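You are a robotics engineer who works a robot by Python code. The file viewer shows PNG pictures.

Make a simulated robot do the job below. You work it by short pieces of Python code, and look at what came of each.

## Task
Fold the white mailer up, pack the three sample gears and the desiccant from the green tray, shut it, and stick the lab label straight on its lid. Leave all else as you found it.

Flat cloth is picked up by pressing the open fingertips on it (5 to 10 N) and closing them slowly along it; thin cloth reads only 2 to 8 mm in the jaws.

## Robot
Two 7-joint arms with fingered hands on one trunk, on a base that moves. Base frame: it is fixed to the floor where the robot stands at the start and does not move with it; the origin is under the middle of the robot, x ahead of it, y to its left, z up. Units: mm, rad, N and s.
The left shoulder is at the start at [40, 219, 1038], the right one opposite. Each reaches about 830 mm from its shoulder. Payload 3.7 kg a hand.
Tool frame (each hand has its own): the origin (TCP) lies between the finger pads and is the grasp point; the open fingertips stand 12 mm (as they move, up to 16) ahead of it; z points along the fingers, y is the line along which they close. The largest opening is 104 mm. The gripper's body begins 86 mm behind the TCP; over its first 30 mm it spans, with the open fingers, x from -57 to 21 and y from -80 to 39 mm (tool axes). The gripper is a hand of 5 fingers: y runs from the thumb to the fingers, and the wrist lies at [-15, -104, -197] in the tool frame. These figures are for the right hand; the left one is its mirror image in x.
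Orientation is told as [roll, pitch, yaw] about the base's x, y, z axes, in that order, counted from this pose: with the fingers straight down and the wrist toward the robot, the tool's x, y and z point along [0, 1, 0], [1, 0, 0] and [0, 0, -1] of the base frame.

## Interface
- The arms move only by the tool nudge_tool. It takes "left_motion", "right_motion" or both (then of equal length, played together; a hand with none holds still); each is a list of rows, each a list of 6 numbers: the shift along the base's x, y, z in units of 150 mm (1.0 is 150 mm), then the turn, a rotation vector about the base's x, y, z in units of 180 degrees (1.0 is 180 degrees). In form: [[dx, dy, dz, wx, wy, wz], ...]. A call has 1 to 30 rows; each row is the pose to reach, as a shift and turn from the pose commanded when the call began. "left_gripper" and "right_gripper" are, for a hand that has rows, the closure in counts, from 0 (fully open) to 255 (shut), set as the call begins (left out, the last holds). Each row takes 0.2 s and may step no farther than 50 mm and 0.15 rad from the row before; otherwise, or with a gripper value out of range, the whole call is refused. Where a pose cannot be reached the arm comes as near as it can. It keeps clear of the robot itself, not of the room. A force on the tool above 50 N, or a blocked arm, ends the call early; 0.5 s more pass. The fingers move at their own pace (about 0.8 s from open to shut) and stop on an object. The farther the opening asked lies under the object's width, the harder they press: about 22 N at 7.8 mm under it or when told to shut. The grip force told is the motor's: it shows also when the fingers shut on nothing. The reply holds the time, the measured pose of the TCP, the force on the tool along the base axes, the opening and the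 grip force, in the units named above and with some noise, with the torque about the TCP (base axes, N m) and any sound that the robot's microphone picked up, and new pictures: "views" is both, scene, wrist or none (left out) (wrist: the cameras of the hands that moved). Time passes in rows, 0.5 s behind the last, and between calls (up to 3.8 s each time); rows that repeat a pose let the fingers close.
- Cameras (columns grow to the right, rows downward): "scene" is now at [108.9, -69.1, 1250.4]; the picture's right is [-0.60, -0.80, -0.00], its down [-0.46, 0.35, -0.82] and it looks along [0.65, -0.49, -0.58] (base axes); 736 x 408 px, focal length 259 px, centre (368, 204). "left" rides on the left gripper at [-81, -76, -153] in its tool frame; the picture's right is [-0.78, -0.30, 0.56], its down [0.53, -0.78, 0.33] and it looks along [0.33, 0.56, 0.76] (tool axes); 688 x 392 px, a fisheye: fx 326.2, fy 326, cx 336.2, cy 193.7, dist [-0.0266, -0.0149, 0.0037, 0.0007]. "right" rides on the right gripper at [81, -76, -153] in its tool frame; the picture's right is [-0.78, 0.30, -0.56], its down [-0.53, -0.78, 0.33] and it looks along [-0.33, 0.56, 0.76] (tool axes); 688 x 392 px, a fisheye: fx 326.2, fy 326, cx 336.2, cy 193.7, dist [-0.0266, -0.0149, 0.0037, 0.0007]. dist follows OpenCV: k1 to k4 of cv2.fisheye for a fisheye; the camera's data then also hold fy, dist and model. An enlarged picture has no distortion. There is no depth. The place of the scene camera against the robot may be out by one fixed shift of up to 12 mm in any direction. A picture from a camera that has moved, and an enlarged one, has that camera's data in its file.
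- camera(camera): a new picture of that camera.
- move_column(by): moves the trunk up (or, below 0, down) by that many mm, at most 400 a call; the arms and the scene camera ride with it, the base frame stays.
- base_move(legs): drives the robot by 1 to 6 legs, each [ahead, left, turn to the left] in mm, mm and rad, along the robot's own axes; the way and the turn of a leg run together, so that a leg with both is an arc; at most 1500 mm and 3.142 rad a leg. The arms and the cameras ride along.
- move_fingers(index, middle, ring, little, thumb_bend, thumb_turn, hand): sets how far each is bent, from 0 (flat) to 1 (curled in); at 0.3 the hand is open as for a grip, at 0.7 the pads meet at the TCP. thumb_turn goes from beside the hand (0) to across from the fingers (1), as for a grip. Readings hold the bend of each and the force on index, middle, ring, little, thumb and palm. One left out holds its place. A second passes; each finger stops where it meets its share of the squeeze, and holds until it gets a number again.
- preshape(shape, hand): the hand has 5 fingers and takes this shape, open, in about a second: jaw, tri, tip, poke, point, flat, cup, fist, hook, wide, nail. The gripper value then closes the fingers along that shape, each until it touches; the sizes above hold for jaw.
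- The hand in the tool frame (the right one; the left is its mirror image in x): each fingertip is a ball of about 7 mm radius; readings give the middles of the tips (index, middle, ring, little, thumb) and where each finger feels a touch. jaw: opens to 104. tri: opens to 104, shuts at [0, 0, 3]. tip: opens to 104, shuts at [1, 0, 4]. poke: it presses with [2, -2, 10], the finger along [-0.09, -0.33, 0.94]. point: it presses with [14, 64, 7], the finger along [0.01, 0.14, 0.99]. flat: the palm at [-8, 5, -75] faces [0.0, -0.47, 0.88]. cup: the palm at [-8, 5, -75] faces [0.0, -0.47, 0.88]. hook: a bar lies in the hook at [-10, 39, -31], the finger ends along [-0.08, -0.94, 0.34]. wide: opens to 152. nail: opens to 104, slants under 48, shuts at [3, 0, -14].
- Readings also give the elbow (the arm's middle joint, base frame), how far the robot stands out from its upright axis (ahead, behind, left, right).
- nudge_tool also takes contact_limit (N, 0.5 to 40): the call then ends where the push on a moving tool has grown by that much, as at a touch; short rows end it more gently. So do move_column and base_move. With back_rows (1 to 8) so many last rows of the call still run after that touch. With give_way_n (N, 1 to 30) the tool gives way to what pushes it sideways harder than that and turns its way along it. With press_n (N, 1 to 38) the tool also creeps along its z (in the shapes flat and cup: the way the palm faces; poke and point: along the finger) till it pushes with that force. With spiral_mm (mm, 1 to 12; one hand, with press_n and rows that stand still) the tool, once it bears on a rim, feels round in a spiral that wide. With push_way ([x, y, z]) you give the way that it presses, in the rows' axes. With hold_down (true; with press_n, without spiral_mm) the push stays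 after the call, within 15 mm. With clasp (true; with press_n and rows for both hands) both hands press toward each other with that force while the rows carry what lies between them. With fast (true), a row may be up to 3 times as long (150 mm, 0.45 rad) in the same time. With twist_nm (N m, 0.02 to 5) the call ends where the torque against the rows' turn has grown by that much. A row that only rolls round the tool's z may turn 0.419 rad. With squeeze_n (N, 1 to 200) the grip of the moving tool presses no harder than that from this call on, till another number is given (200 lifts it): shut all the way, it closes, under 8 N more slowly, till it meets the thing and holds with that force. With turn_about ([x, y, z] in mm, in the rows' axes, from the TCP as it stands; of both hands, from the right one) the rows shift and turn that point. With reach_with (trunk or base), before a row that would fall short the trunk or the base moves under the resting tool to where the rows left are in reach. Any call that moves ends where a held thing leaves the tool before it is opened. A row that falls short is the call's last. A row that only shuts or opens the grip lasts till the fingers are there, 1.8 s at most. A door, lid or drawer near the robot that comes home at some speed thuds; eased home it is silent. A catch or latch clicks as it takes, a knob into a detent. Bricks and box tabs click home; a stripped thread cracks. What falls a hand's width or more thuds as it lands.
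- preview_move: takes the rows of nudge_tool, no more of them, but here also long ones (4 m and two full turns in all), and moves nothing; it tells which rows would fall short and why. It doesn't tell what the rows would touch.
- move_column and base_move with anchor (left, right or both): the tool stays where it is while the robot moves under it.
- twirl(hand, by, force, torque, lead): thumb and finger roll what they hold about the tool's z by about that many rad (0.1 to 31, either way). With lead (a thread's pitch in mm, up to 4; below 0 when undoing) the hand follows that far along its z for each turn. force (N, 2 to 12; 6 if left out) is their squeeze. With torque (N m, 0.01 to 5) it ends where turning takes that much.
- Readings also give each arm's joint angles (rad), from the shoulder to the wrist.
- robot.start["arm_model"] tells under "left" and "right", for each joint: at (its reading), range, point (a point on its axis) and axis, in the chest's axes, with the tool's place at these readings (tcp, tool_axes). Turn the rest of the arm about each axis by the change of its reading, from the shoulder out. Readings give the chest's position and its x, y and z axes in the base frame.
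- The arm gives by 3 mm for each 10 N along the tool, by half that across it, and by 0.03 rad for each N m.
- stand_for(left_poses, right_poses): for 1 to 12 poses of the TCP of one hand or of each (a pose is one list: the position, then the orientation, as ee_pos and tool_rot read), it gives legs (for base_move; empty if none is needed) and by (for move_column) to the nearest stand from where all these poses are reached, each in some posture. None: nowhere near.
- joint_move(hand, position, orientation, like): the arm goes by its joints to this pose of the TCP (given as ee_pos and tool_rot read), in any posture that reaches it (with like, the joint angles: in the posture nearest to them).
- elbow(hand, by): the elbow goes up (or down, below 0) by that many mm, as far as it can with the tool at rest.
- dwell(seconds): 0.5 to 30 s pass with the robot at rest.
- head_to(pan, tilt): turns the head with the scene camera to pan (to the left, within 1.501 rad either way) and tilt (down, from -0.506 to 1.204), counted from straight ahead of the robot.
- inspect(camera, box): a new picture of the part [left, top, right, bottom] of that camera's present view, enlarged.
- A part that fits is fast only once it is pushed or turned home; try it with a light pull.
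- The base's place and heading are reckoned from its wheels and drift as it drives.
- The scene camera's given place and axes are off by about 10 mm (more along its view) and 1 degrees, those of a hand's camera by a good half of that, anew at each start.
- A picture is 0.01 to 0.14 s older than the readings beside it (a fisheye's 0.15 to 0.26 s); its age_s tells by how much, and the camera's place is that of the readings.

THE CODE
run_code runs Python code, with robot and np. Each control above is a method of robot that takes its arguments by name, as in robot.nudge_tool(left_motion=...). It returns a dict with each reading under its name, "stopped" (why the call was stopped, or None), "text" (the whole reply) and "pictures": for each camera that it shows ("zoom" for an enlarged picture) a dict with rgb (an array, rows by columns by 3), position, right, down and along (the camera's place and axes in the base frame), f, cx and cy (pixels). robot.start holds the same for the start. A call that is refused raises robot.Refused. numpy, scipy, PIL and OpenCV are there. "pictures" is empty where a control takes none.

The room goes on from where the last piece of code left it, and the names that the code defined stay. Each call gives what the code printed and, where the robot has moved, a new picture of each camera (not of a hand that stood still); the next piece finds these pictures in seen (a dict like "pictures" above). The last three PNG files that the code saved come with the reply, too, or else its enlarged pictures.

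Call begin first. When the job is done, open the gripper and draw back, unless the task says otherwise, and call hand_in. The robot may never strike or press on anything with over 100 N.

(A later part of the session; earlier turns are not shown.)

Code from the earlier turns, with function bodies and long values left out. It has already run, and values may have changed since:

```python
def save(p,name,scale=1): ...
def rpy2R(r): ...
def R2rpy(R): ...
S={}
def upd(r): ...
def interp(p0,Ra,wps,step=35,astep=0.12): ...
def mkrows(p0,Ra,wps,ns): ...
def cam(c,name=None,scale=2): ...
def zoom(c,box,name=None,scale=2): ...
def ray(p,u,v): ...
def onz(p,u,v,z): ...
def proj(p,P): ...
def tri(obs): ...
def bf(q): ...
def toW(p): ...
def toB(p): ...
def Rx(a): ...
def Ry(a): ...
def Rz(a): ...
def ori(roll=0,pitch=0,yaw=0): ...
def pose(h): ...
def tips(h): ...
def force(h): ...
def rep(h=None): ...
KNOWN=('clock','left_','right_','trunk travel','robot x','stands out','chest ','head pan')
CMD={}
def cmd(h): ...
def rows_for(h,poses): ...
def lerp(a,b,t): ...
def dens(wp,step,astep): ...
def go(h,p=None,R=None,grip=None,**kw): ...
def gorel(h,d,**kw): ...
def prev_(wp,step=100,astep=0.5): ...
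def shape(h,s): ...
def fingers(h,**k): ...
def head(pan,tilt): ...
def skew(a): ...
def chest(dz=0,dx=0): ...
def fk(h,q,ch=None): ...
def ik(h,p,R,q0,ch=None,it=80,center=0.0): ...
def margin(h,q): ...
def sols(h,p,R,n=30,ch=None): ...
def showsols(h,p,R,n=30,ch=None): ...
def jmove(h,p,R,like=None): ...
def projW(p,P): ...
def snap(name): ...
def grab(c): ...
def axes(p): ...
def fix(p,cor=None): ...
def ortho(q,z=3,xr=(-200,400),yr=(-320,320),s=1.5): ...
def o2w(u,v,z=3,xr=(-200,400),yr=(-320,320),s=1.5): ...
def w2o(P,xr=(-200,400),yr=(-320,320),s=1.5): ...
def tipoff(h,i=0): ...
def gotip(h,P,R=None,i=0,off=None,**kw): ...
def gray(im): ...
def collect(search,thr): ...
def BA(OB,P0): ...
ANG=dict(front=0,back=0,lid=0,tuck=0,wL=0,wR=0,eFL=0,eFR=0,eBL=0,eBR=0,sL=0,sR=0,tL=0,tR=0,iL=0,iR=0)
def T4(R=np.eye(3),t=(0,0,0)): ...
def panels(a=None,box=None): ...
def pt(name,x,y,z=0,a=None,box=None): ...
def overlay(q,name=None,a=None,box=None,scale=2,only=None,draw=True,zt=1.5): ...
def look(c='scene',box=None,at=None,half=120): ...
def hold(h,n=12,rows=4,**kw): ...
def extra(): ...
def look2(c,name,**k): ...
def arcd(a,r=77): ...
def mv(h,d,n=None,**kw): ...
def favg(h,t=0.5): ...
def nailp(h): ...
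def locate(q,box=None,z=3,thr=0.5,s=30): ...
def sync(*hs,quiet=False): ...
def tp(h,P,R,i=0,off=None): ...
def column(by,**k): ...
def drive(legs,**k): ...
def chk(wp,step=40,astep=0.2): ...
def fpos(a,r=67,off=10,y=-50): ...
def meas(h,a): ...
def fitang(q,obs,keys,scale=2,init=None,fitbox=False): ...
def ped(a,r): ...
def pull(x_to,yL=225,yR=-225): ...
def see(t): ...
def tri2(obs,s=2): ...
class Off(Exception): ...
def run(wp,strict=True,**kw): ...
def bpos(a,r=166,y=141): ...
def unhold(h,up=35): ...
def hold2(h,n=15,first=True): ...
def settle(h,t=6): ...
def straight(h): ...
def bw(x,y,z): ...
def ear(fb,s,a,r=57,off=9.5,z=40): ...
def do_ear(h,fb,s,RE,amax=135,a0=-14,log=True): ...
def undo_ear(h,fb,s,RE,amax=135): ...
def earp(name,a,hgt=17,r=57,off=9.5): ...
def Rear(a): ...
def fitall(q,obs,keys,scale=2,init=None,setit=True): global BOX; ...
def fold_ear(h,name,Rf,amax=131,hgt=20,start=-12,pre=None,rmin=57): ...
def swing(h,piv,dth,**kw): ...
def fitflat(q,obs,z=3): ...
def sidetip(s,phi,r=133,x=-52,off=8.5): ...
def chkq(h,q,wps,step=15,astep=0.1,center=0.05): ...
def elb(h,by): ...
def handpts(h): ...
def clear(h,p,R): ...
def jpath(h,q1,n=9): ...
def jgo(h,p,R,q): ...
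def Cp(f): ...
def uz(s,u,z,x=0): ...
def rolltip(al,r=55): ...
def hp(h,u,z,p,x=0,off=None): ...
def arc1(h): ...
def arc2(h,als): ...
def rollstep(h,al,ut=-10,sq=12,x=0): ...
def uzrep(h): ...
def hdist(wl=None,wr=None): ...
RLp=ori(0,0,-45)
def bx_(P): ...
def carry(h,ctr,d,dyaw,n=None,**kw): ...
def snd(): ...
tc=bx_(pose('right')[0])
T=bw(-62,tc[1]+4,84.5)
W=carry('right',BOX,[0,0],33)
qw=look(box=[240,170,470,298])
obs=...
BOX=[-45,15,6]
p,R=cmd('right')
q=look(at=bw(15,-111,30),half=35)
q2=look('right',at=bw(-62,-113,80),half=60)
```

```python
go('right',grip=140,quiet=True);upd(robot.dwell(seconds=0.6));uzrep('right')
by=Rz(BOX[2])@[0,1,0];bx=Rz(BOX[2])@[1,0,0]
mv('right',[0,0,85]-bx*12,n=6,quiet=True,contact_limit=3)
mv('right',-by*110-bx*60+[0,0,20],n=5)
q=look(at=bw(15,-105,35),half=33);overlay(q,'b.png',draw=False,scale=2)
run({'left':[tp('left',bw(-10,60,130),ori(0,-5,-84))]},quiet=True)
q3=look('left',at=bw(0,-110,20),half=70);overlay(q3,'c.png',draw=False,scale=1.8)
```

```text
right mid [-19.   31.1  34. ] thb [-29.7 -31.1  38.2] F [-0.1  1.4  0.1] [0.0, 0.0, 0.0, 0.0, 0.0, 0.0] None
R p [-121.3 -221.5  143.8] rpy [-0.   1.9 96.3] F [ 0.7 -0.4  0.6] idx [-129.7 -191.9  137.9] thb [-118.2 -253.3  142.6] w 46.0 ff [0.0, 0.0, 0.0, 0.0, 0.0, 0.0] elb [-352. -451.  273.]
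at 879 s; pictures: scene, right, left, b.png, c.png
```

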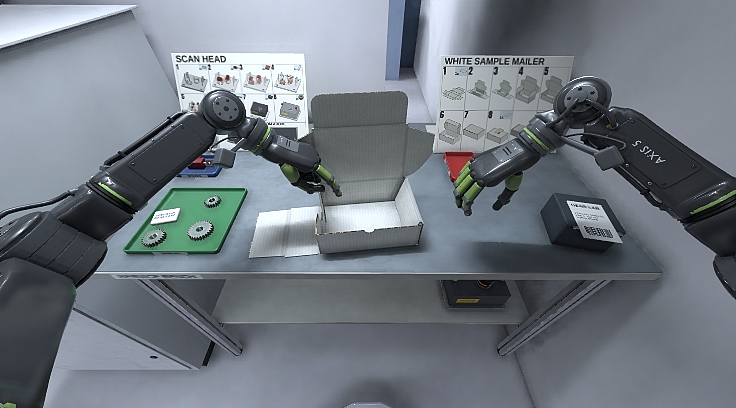

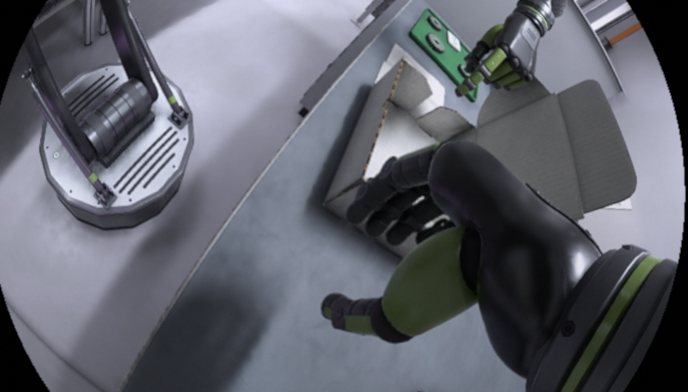

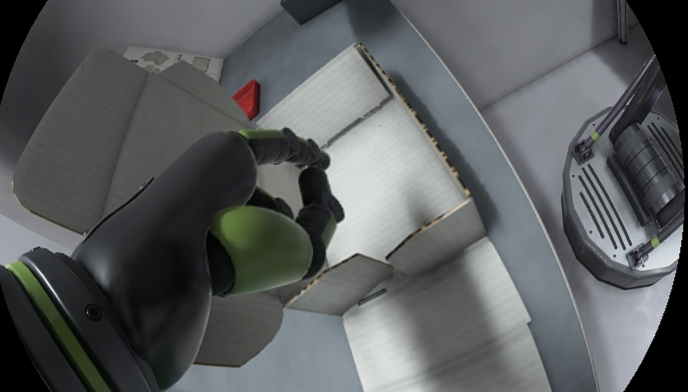

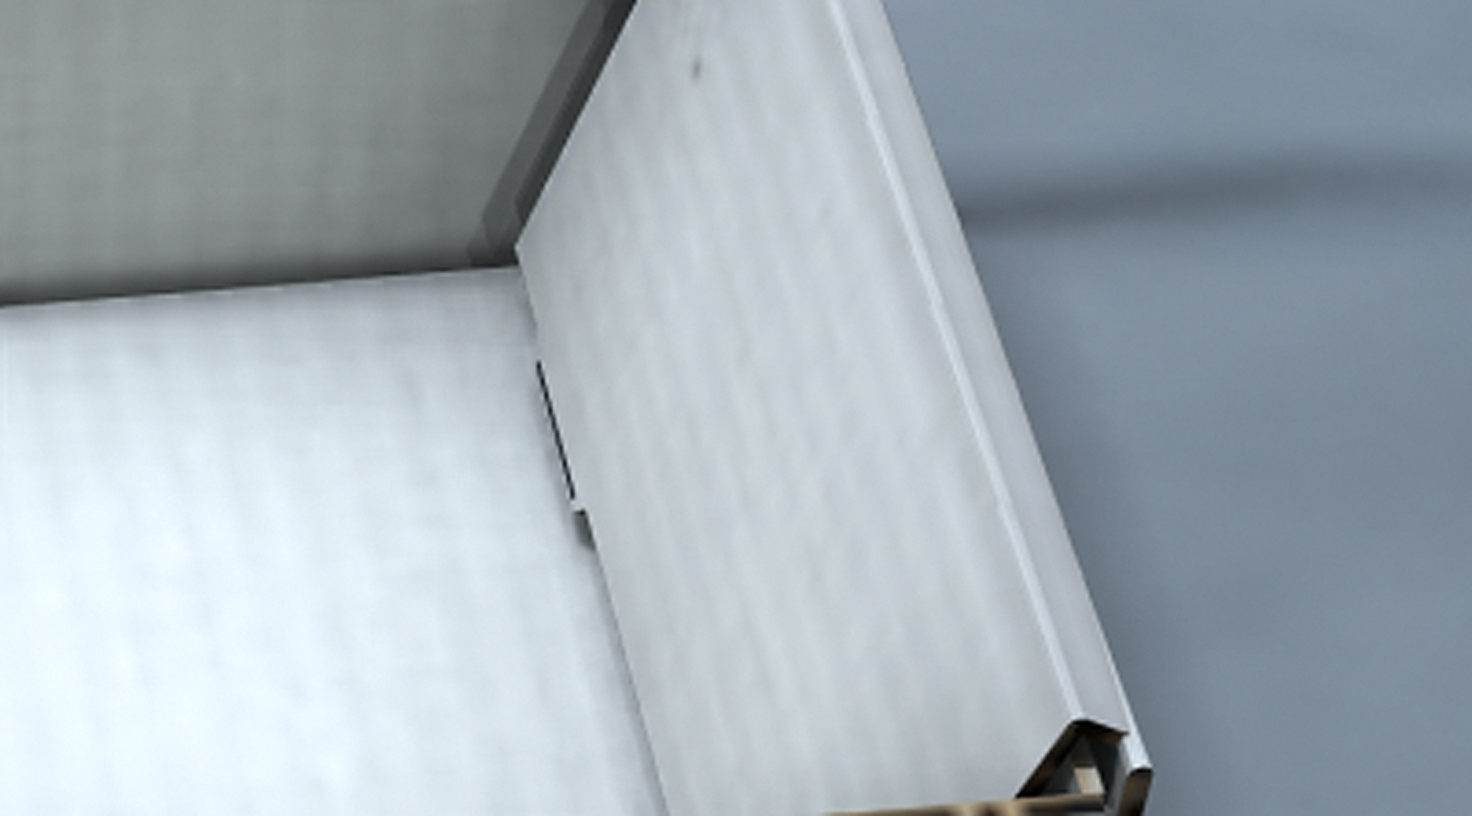

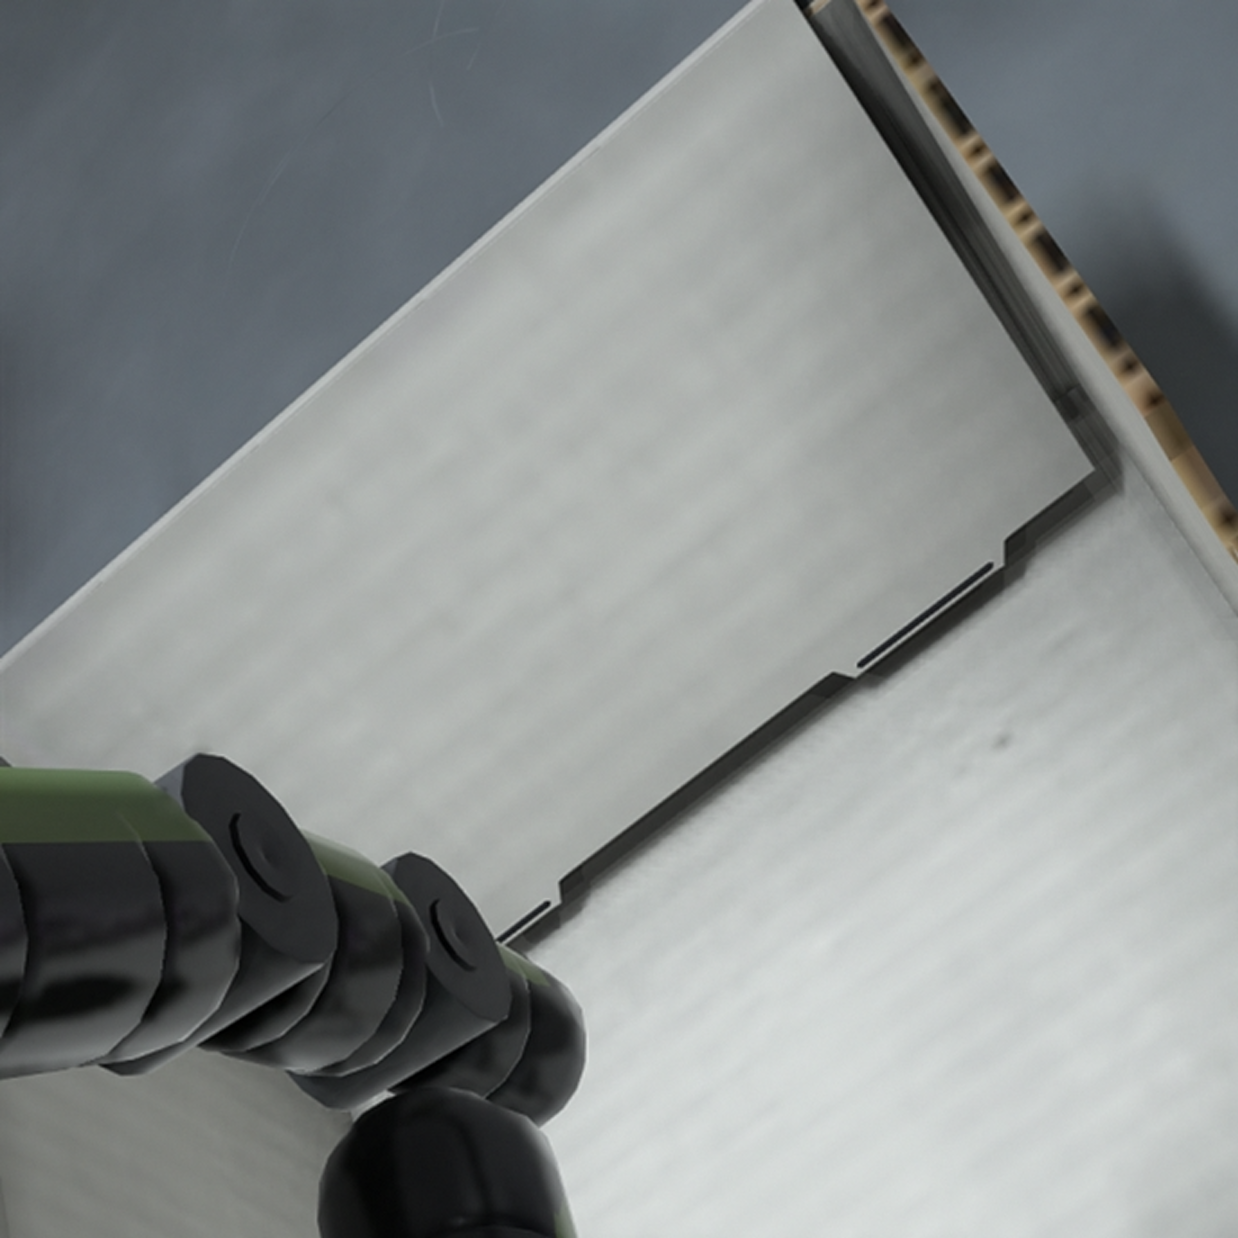

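```python
k=2/1.8
P=tri2([(q,575,512),(q3,561*k,903*k)]);print('tab corner',P, )
qw=look(box=[280,170,450,270]);overlay(qw,'a.png',draw=False)
q4=look('left',at=bw(-70,-112,70),half=35);overlay(q4,'b.png',draw=False,scale=2)
q5=look(at=bw(-70,-112,70),half=22);overlay(q5,'c.png',draw=False,scale=2)
```

```text
tab corner (array([ -6.488, -74.805,   3.716]), [0.10509849783497988, 0.10509849783498174])
at 879 s; pictures: a.png, b.png, c.png
```

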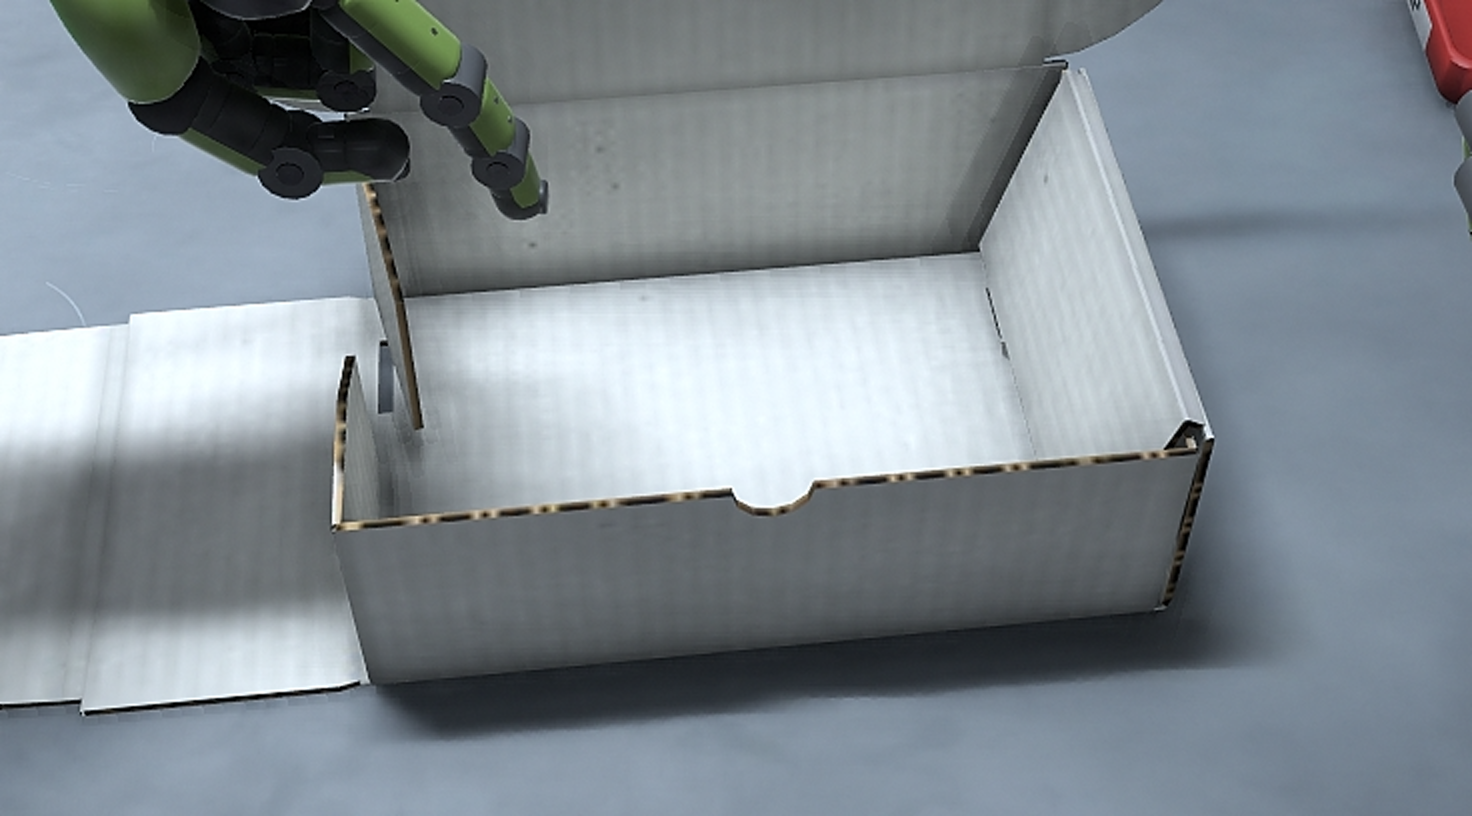

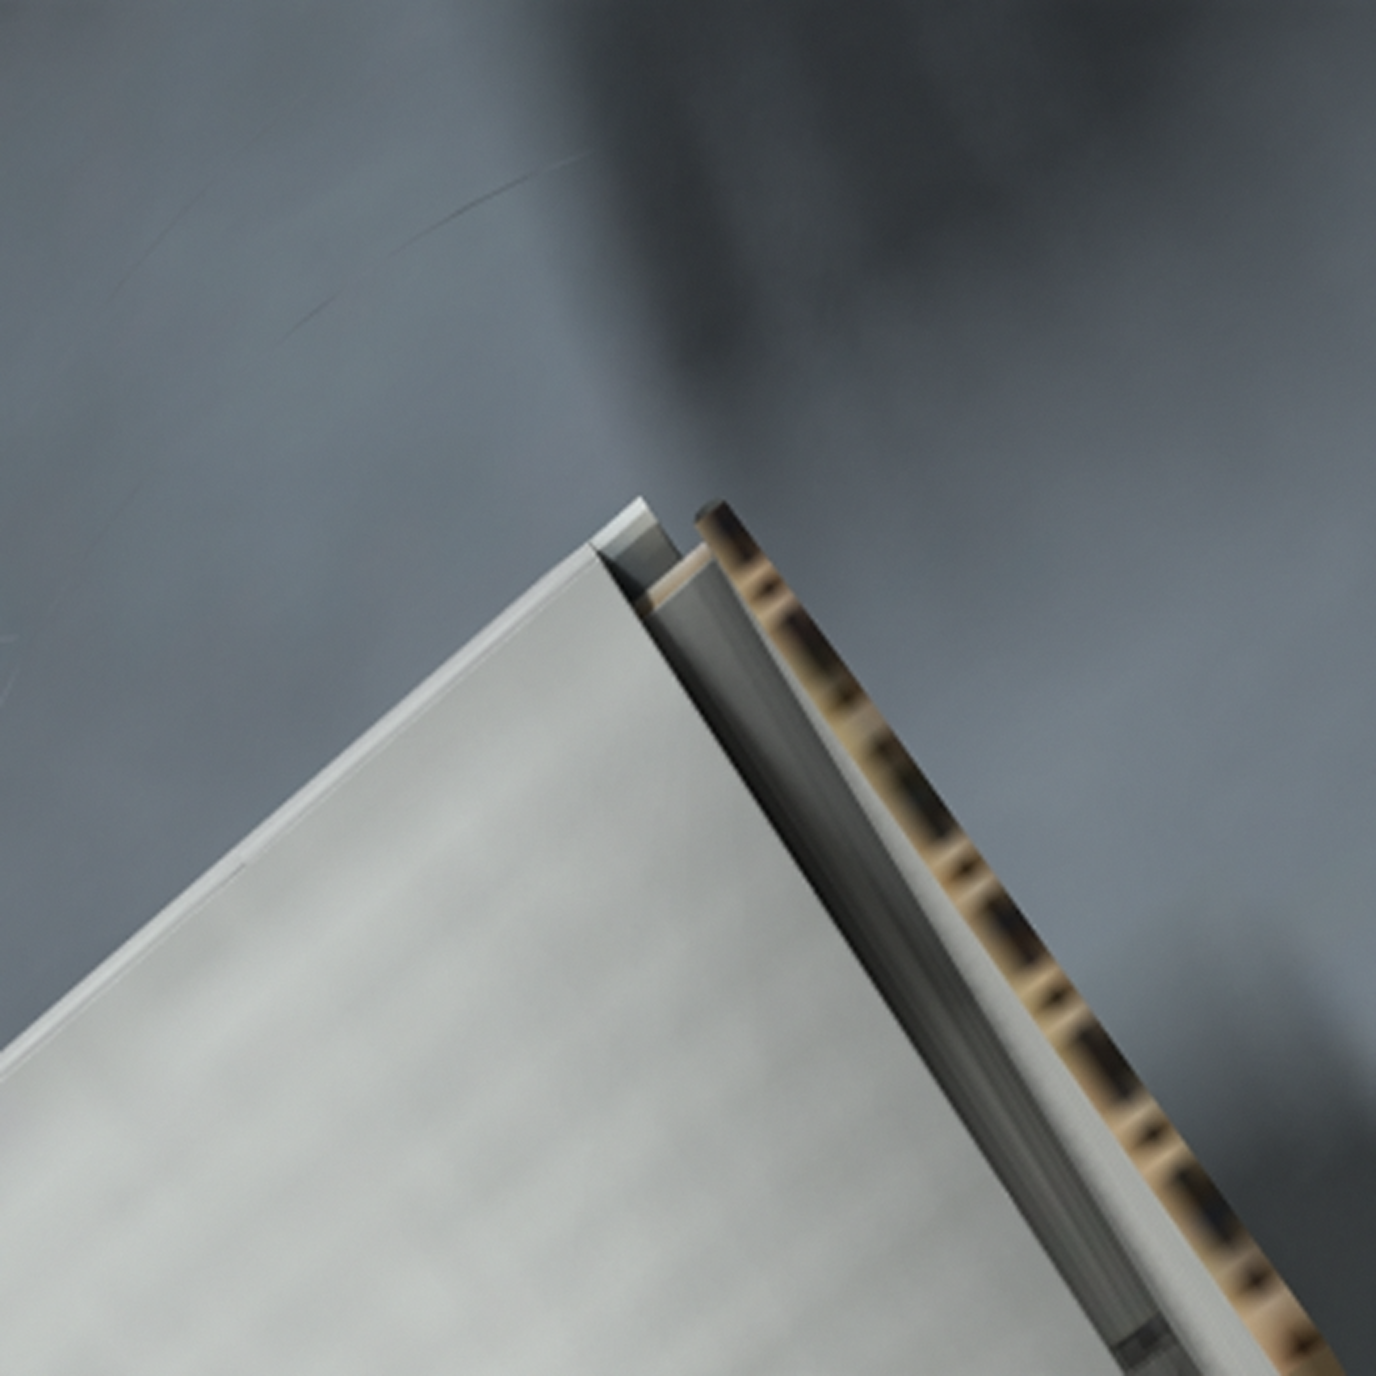

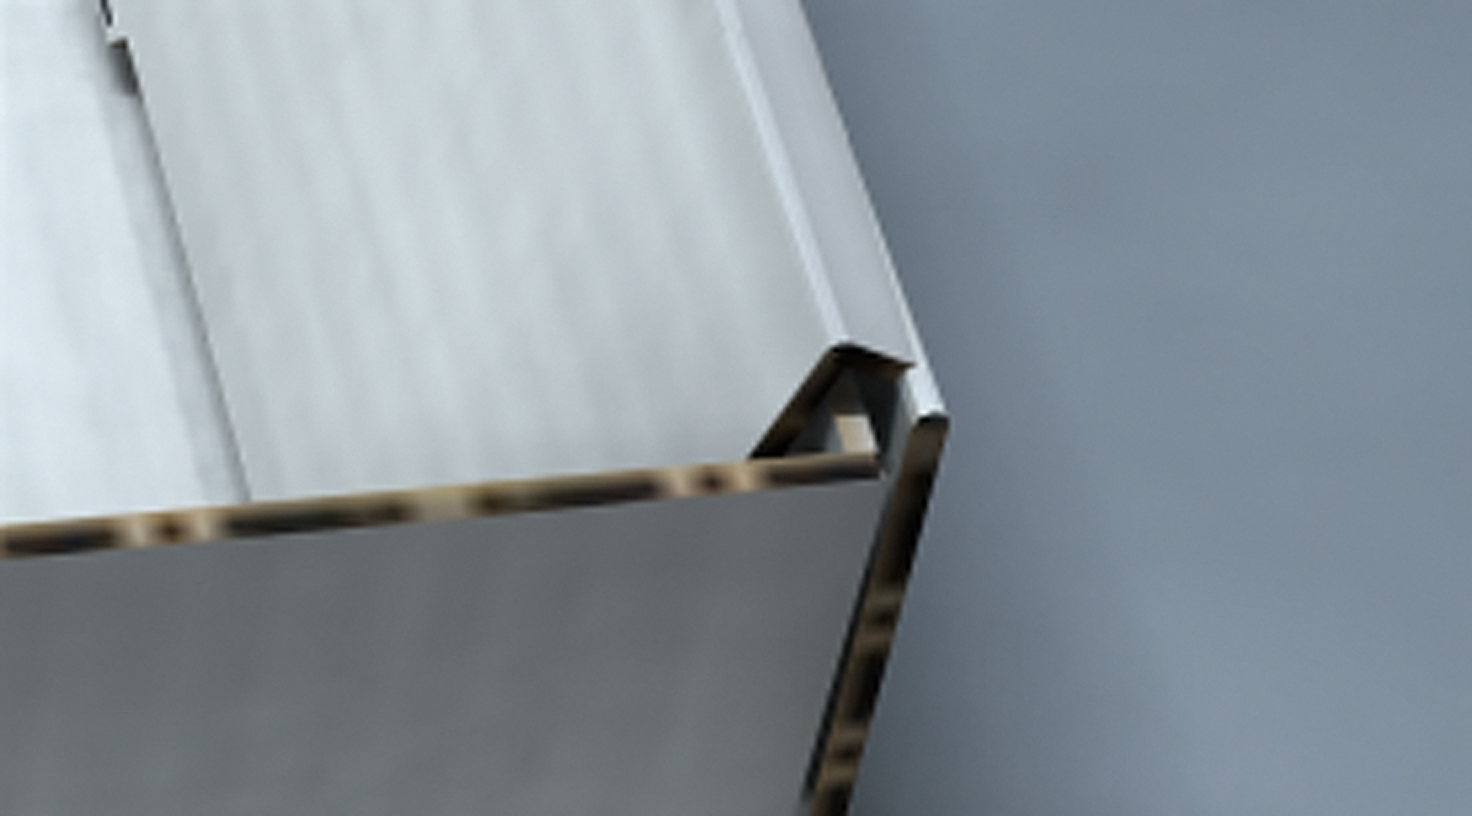

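```python
obs=[('sL',-77.5,80,82,713),('sL',77.5,80,130,315),('front',-77.5,114,336,527),('front',-77.5,-114,1195,452),('sR',-77.5,0,1168,606),('back',77.5,-114,1066,64)]
fitall(qw,obs,['front','back'])
for n,a,b in (('outer top',(945,415),(641,497)),('hinge i',(840,343),(592,545)),('front top',(878,465),(712,507))):
    P_,e=tri2([(q5,*a),(q4,*b)]);print(n,bx_(P_).round(1),np.round(e,2))
print('tab',bx_(P[0]).round(1))
for n,uv in (('tab f1',(857,677)),('tab f2',(1004,567)),('corner',(1097,468)),('notch',(835,673)),('bead',(925,615))):
    for z in (4,8): print(n,z,bx_(onz(q3,uv[0]/1.8,uv[1]/1.8,z)).round(1),end=' | ')
    print()
q6=look(at=bw(40,112,3),half=20);overlay(q6,'c.png',draw=True,only=['base','sL'],scale=2)
```

```text
{'front': np.float64(86.8), 'back': np.float64(86.1)} [-46.8  11.2   6.3] res 3.1
outer top [ -75.7 -121.1   77.6] [0.27 0.27]
hinge i [ -71.5 -114.2   81.3] [0.24 0.24]
front top [ -79.  -115.6   76.9] [0.26 0.26]
tab [ 30.6 -89.9   3.7]
tab f1 4 [-25.3 -89.8   4. ] | tab f1 8 [-26.1 -85.2   8. ] | 
tab f2 4 [-51.1 -89.7   4. ] | tab f2 8 [-51.4 -85.1   8. ] | 
corner 4 [-69.  -94.6   4. ] | corner 8 [-69.1 -89.9   8. ] | 
notch 4 [-22.7 -93.4   4. ] | notch 8 [-23.5 -88.8   8. ] | 
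bead 4 [-38.1 -91.7   4. ] | bead 8 [-38.7 -87.1   8. ] |
at 879 s; pictures: c.png
```

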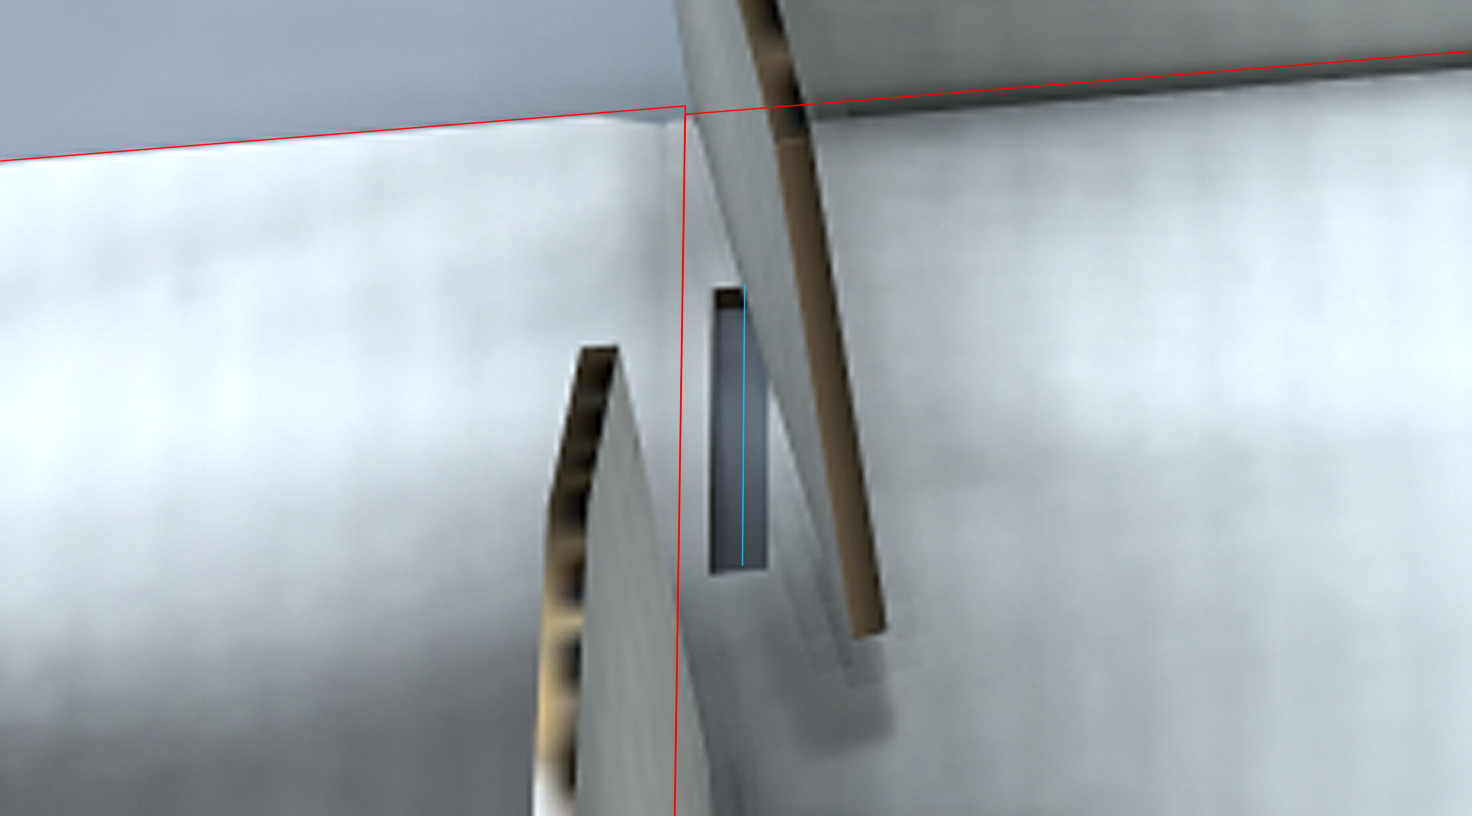

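```python
run({'left':[tp('left',bw(-60,110,150),ori(0,-5,-80))]},quiet=True)
def pinchpose(h,D,z,p,x=-25,ut=-11):
    s=-1 if h=='right' else 1
    return tp(h,uz(s,ut,z,x),ori(0,p,BOX[2]-s*90),off=[0,-D/2,3])
def cnt(D): return int(np.clip((119-D)/0.408,0,255))
gk=lambda h:'lg' if h=='left' else 'rg'
W=[pinchpose('right',62,125,-8,ut=-18),pinchpose('right',62,16,-8,ut=-18)];chk({'right':W})
run({'right':W[:1]},quiet=True,rg=cnt(62),squeeze_n=10);sync('right',quiet=True)
run({'right':W[1:]},contact_limit=3,step=12);uzrep('right')
for D in (52,44,36,28):
    w=pinchpose('right',D,14,-8);run({'right':[w,w]},quiet=True,rg=cnt(D),squeeze_n=10);uzrep('right');print(S['right_width'],snd())
q2=look('right',at=bw(-62,-113,60),half=80);overlay(q2,'c.png',draw=False,scale=1.3)
q=look(at=bw(0,-111,30),half=35);overlay(q,'b.png',draw=False,scale=1.7)
```

```text
right min margin,joint,row (np.float64(0.58), 6, 0, 7) err 0.0 elbow|y| 435 q [ 1.3   0.53 -1.47  1.1  -0.99  1.16  1.79]
R p [-60.  -95.8  24.1] rpy [ 0.  -7.6 96.3] F [ 0.2 -0.3 -0.1] idx [-68.5 -65.6  23.3] thb [ -57.  -127.    17.6] w 46.0 ff [0.1, 0.1, 0.1, 0.0, 0.1, 0.0] elb [-297. -351.  210.]
right mid [-14.3  42.8  23.8] thb [-25.3 -19.2  17.6] F [ 0.2 -0.3 -0.1] [0.1, 0.1, 0.1, 0.0, 0.1, 0.0] None
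right mid [-13.2  40.5  21.7] thb [-25.1 -12.7  15.3] F [-0.4  1.   0.4] [0.0, 0.0, 0.0, 0.0, 0.0, 0.0] None
37.6 []
right mid [-14.6  35.   21.3] thb [-25.3  -5.3  17.3] F [-0.4 -0.6  0. ] [0.3, 0.1, 0.0, 0.0, 0.9, 0.0] None
33.1 []
right mid [-14.7  29.5  19.5] thb [-25.3  -6.6  16.3] F [ 0.1  0.7 -0.1] [0.2, 0.0, 0.0, 0.0, 0.0, 0.1] stopped in row 2 (right hand): the held thing left the tool; the commanded pose is now the measured one
20.1 ['stopped in row 2 (right hand): the held thing left the tool; the commanded pose is now the measured one']
right mid [-15.6  16.1  17.3] thb [-27.9  -4.9  16. ] F [-0.   0.5  0.6] [3.0, 0.4, 1.1, 1.1, 4.7, 0.1] None
16.0 []
at 892 s; pictures: scene, right, left, c.png, b.png
```

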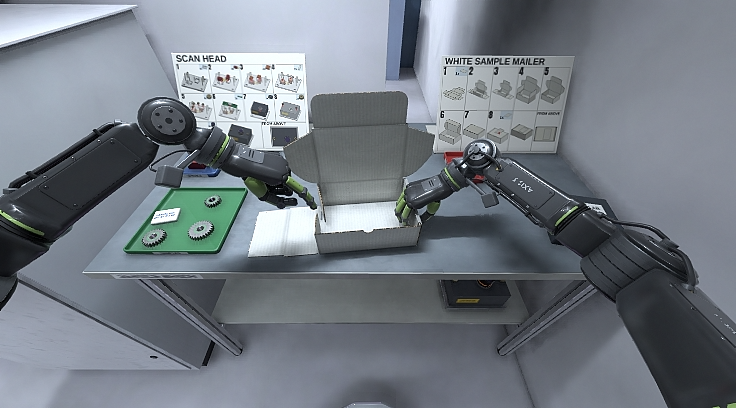

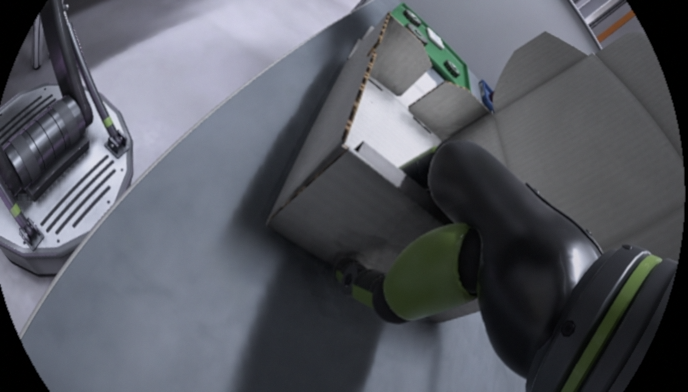

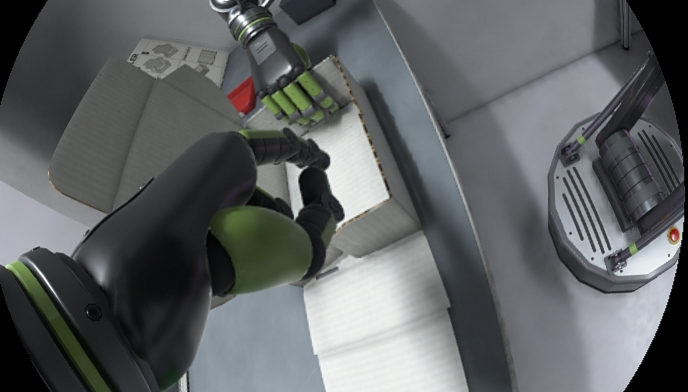

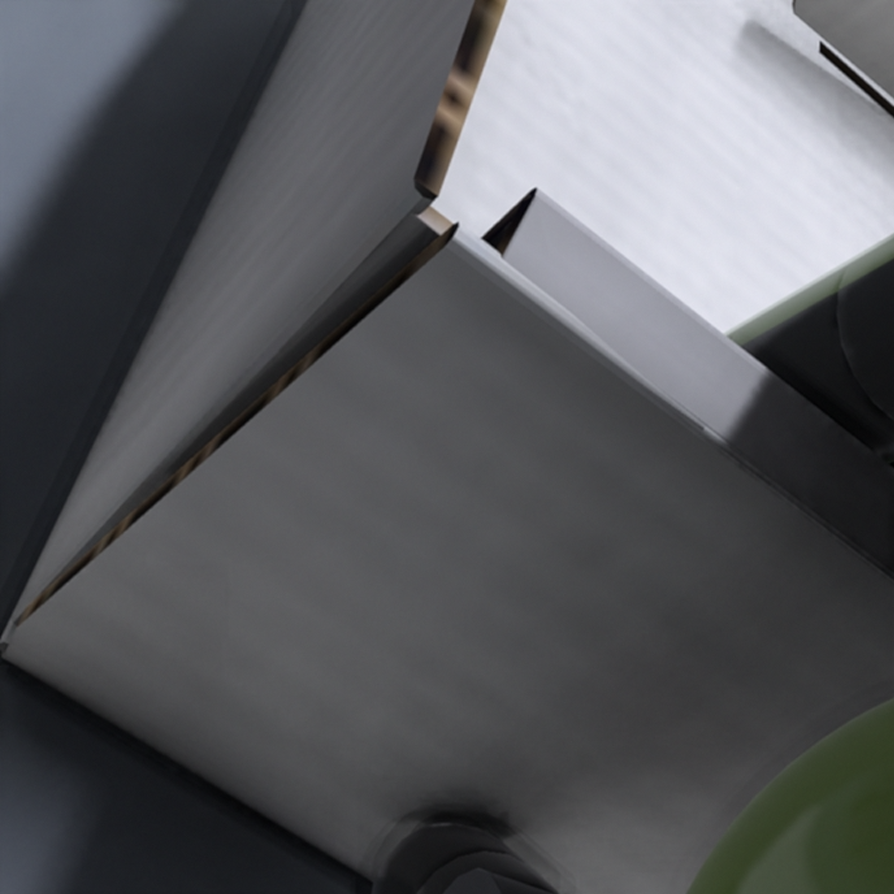

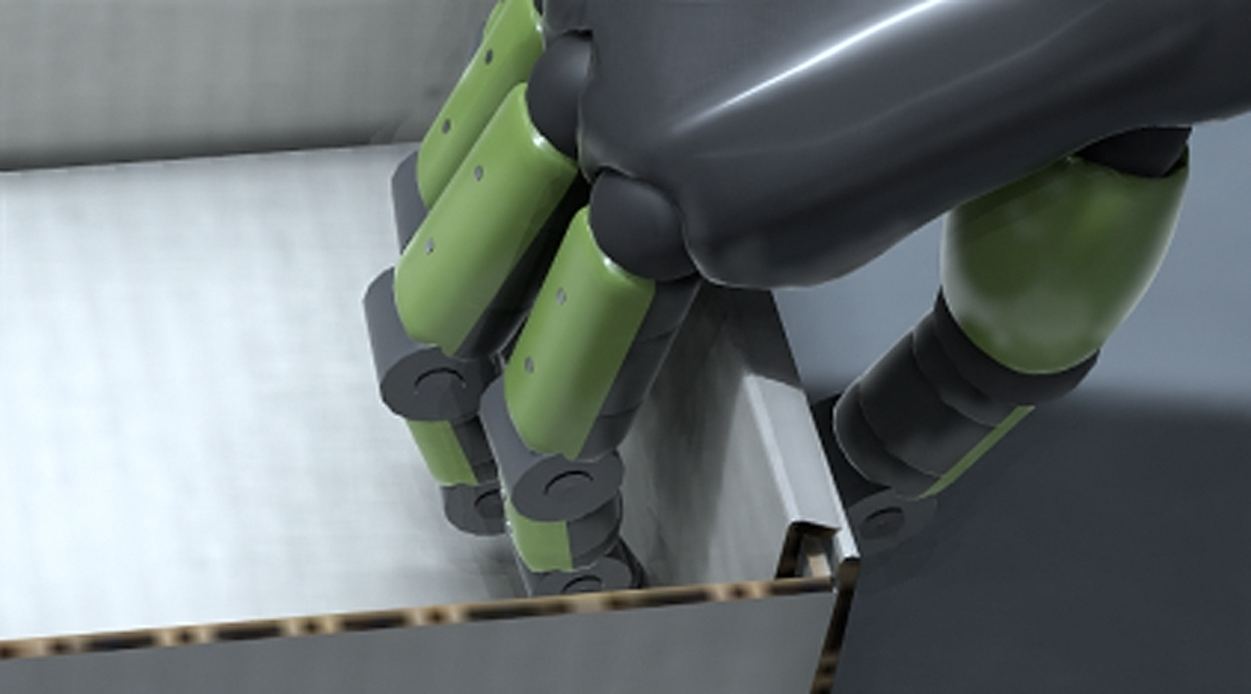

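```python
for sq in (12,22):
    run({'right':[(None,None)]*3},quiet=True,rg=255,squeeze_n=sq);uzrep('right');print(S['right_width'],snd(),S['right_touch'])
q2=look('right',at=bw(-62,-113,75),half=50);overlay(q2,'c.png',draw=False,scale=1.3)
q=look(at=bw(-60,-111,70),half=22);overlay(q,'b.png',draw=False,scale=1.7)
```

```text
right mid [-15.   14.8  17.7] thb [-27.8  -4.9  16.4] F [-0.   1.3  1.2] [5.2, 1.8, 0.9, 0.5, 7.7, 0.0] None
12.1 [] [[5.9, 6.7, 3.2], [-11.4, 7.0, 2.1], [-27.7, 7.2, 0.0], [-42.0, 7.9, -12.7], [1.1, -3.2, 1.8]]
right mid [-14.6  13.5  16.7] thb [-27.7  -4.2  17.5] F [-1.  -1.   1.6] [10.3, 4.3, 1.4, 2.0, 17.7, 0.0] None
9.4 [] [[5.1, 7.4, 2.9], [-11.1, 6.7, 1.7], [-27.9, 6.6, -1.1], [-42.6, 8.5, -12.9], [-0.2, -3.2, 1.8]]
at 894 s; pictures: scene, right, c.png, b.png
```

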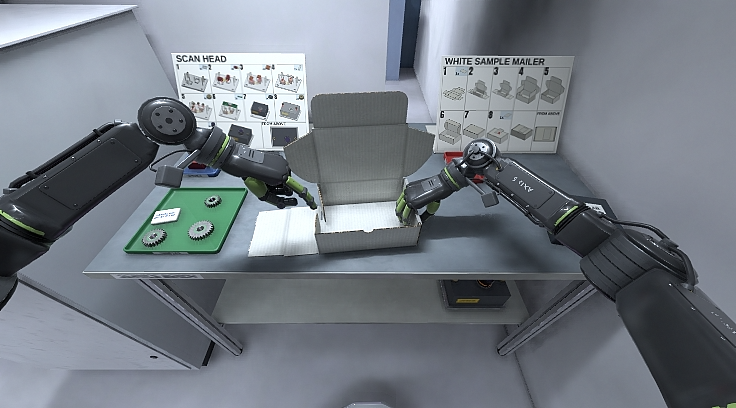

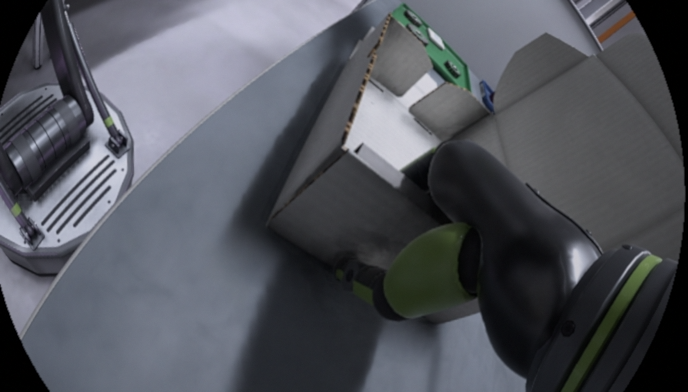

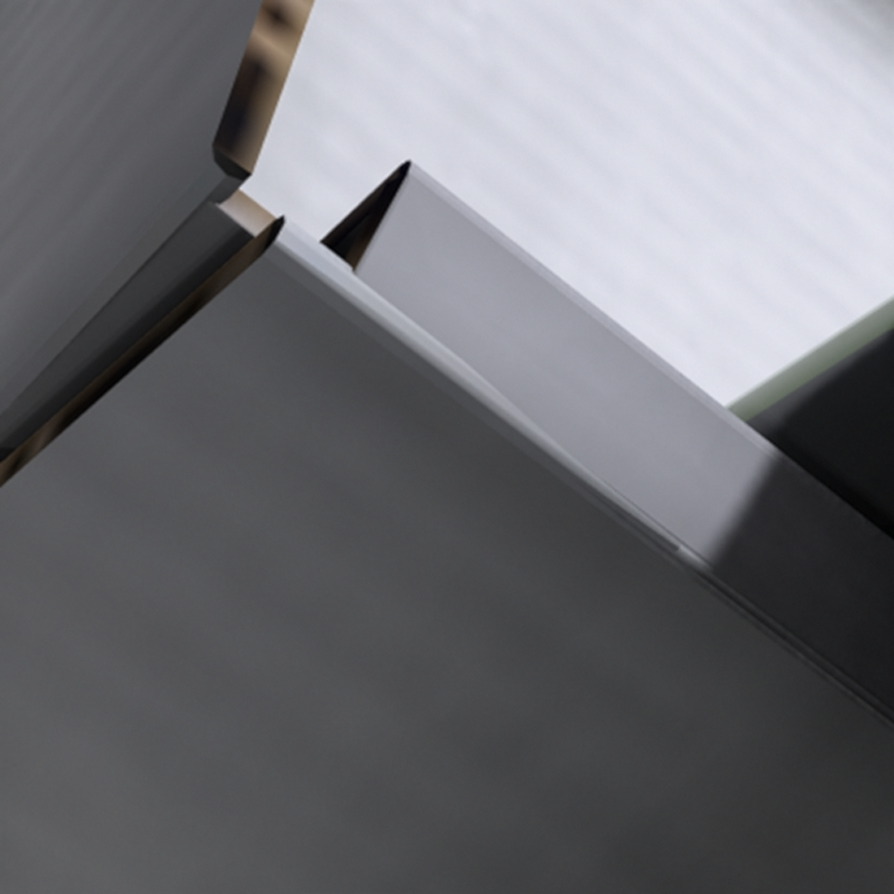

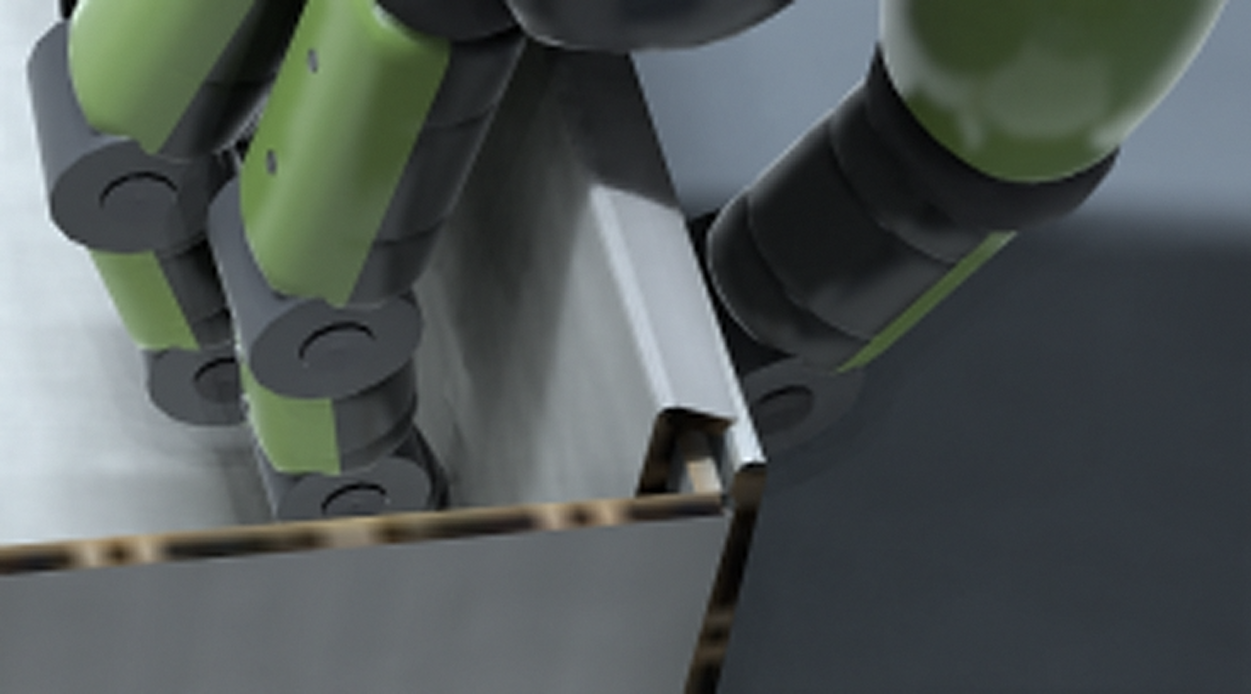

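```python
run({'right':[(None,None)]*2},quiet=True,rg=255,squeeze_n=9)
qw=look(box=[260,60,470,270])
BOX=[BOX[0]-0.5,BOX[1]+2.5,BOX[2]]
ANG.update(sR=89,tR=70,iR=110,lid=8,tuck=2,back=86,front=87)
overlay(qw,'a.png',scale=2)
```

```text
at 895 s; pictures: scene, a.png
```

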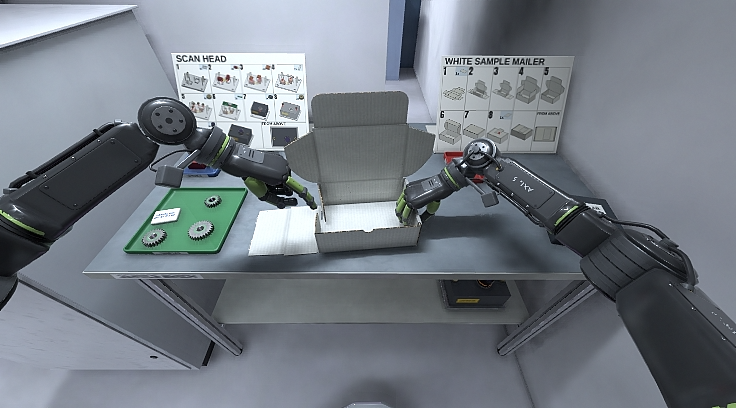

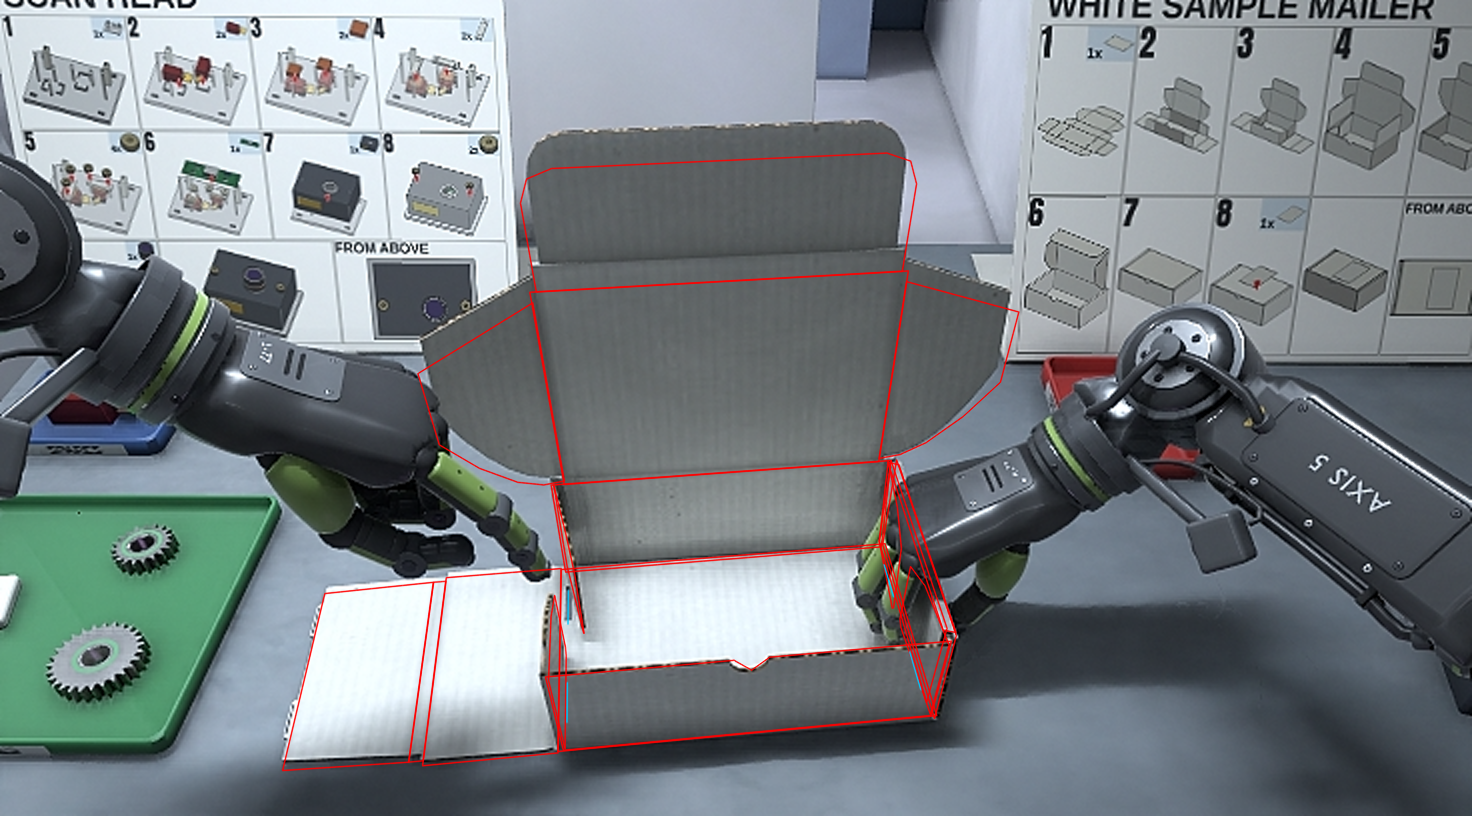

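```python
obs=[('iL',-71.5,73.5,284,763),('iL',71.5,73.5,327,587),('front',-77.5,114,543,675),('front',-77.5,-114,948,641),('sR',-77.5,0,936,716),('back',77.5,114,553,479),('lid',149,105.5,533,266),('lid',149,-105.5,905,250),('tuck',72,0,718,125)]
fitall(qw,obs,['front','back','lid','tuck'])
bx=Rz(BOX[2])@[1,0,0];by=Rz(BOX[2])@[0,1,0]
top=pt('tuck',72,30);print(bx_(top))
RLh=ori(0,10,-25)
W=[tp('left',bw(-40,90,335),RLh),tp('left',top+bx*24+[0,0,35],RLh),tp('left',top+bx*24+[0,0,-15],RLh)];chk({'left':W})
run({'left':W[:2]},quiet=True);sync('left',quiet=True);run({'left':W[2:]},contact_limit=3,step=10,quiet=True)
d=bx_(tips('left')[0])[0]-42;print('pull',d)
mv('left',-bx*d,n=10,contact_limit=3)
upd(robot.dwell(seconds=1.5))
q=look(box=[260,60,470,270]);overlay(q,'a.png',scale=1.5,a={'back':90,'lid':10,'tuck':3})
mv('left',bx*(d-10),n=8,quiet=True);mv('left',[0,0,50],n=3,quiet=True)
uzrep('right')
```

```text
{'front': np.float64(86.8), 'back': np.float64(86.0), 'lid': np.float64(0.2), 'tuck': np.float64(-4.9)} [-44.7  13.6   5.5] res 1.5
[102.449  30.    298.676]
left min margin,joint,row (np.float64(0.45), 6, 5, 13) err 0.0 elbow|y| 468 q [ 1.85  0.29 -1.42  0.93  1.54 -1.45  0.24]
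pull 87.14436666795808
L p [-57.3  85.5 294.1] rpy [  0.4  10.1 -25. ] F [ 1.3  0.9 -0.4] idx [ -7.6  47.1 283.2] thb [-33.6  55.4 315.1] w 96.0 ff [0.9, 0.1, 0.1, 0.1, 0.0, 0.0] elb [-265.  345.  380.]
  >> left_touch: [[-17.8, 56.7, 1.8], -, -, -, -]
  >> right_touch: [[5.3, 5.9, 2.6], [-11.2, 5.9, 2.4], [-27.6, 6.5, -0.5], -, [0.1, -2.4, 1.9]]
right mid [-13.7  10.9  17.1] thb [-25.  -10.4  15.9] F [0.4 0.2 1.6] [5.3, 1.6, 1.3, 0.1, 8.1, 0.1] None
at 912 s; pictures: scene, left, a.png
```

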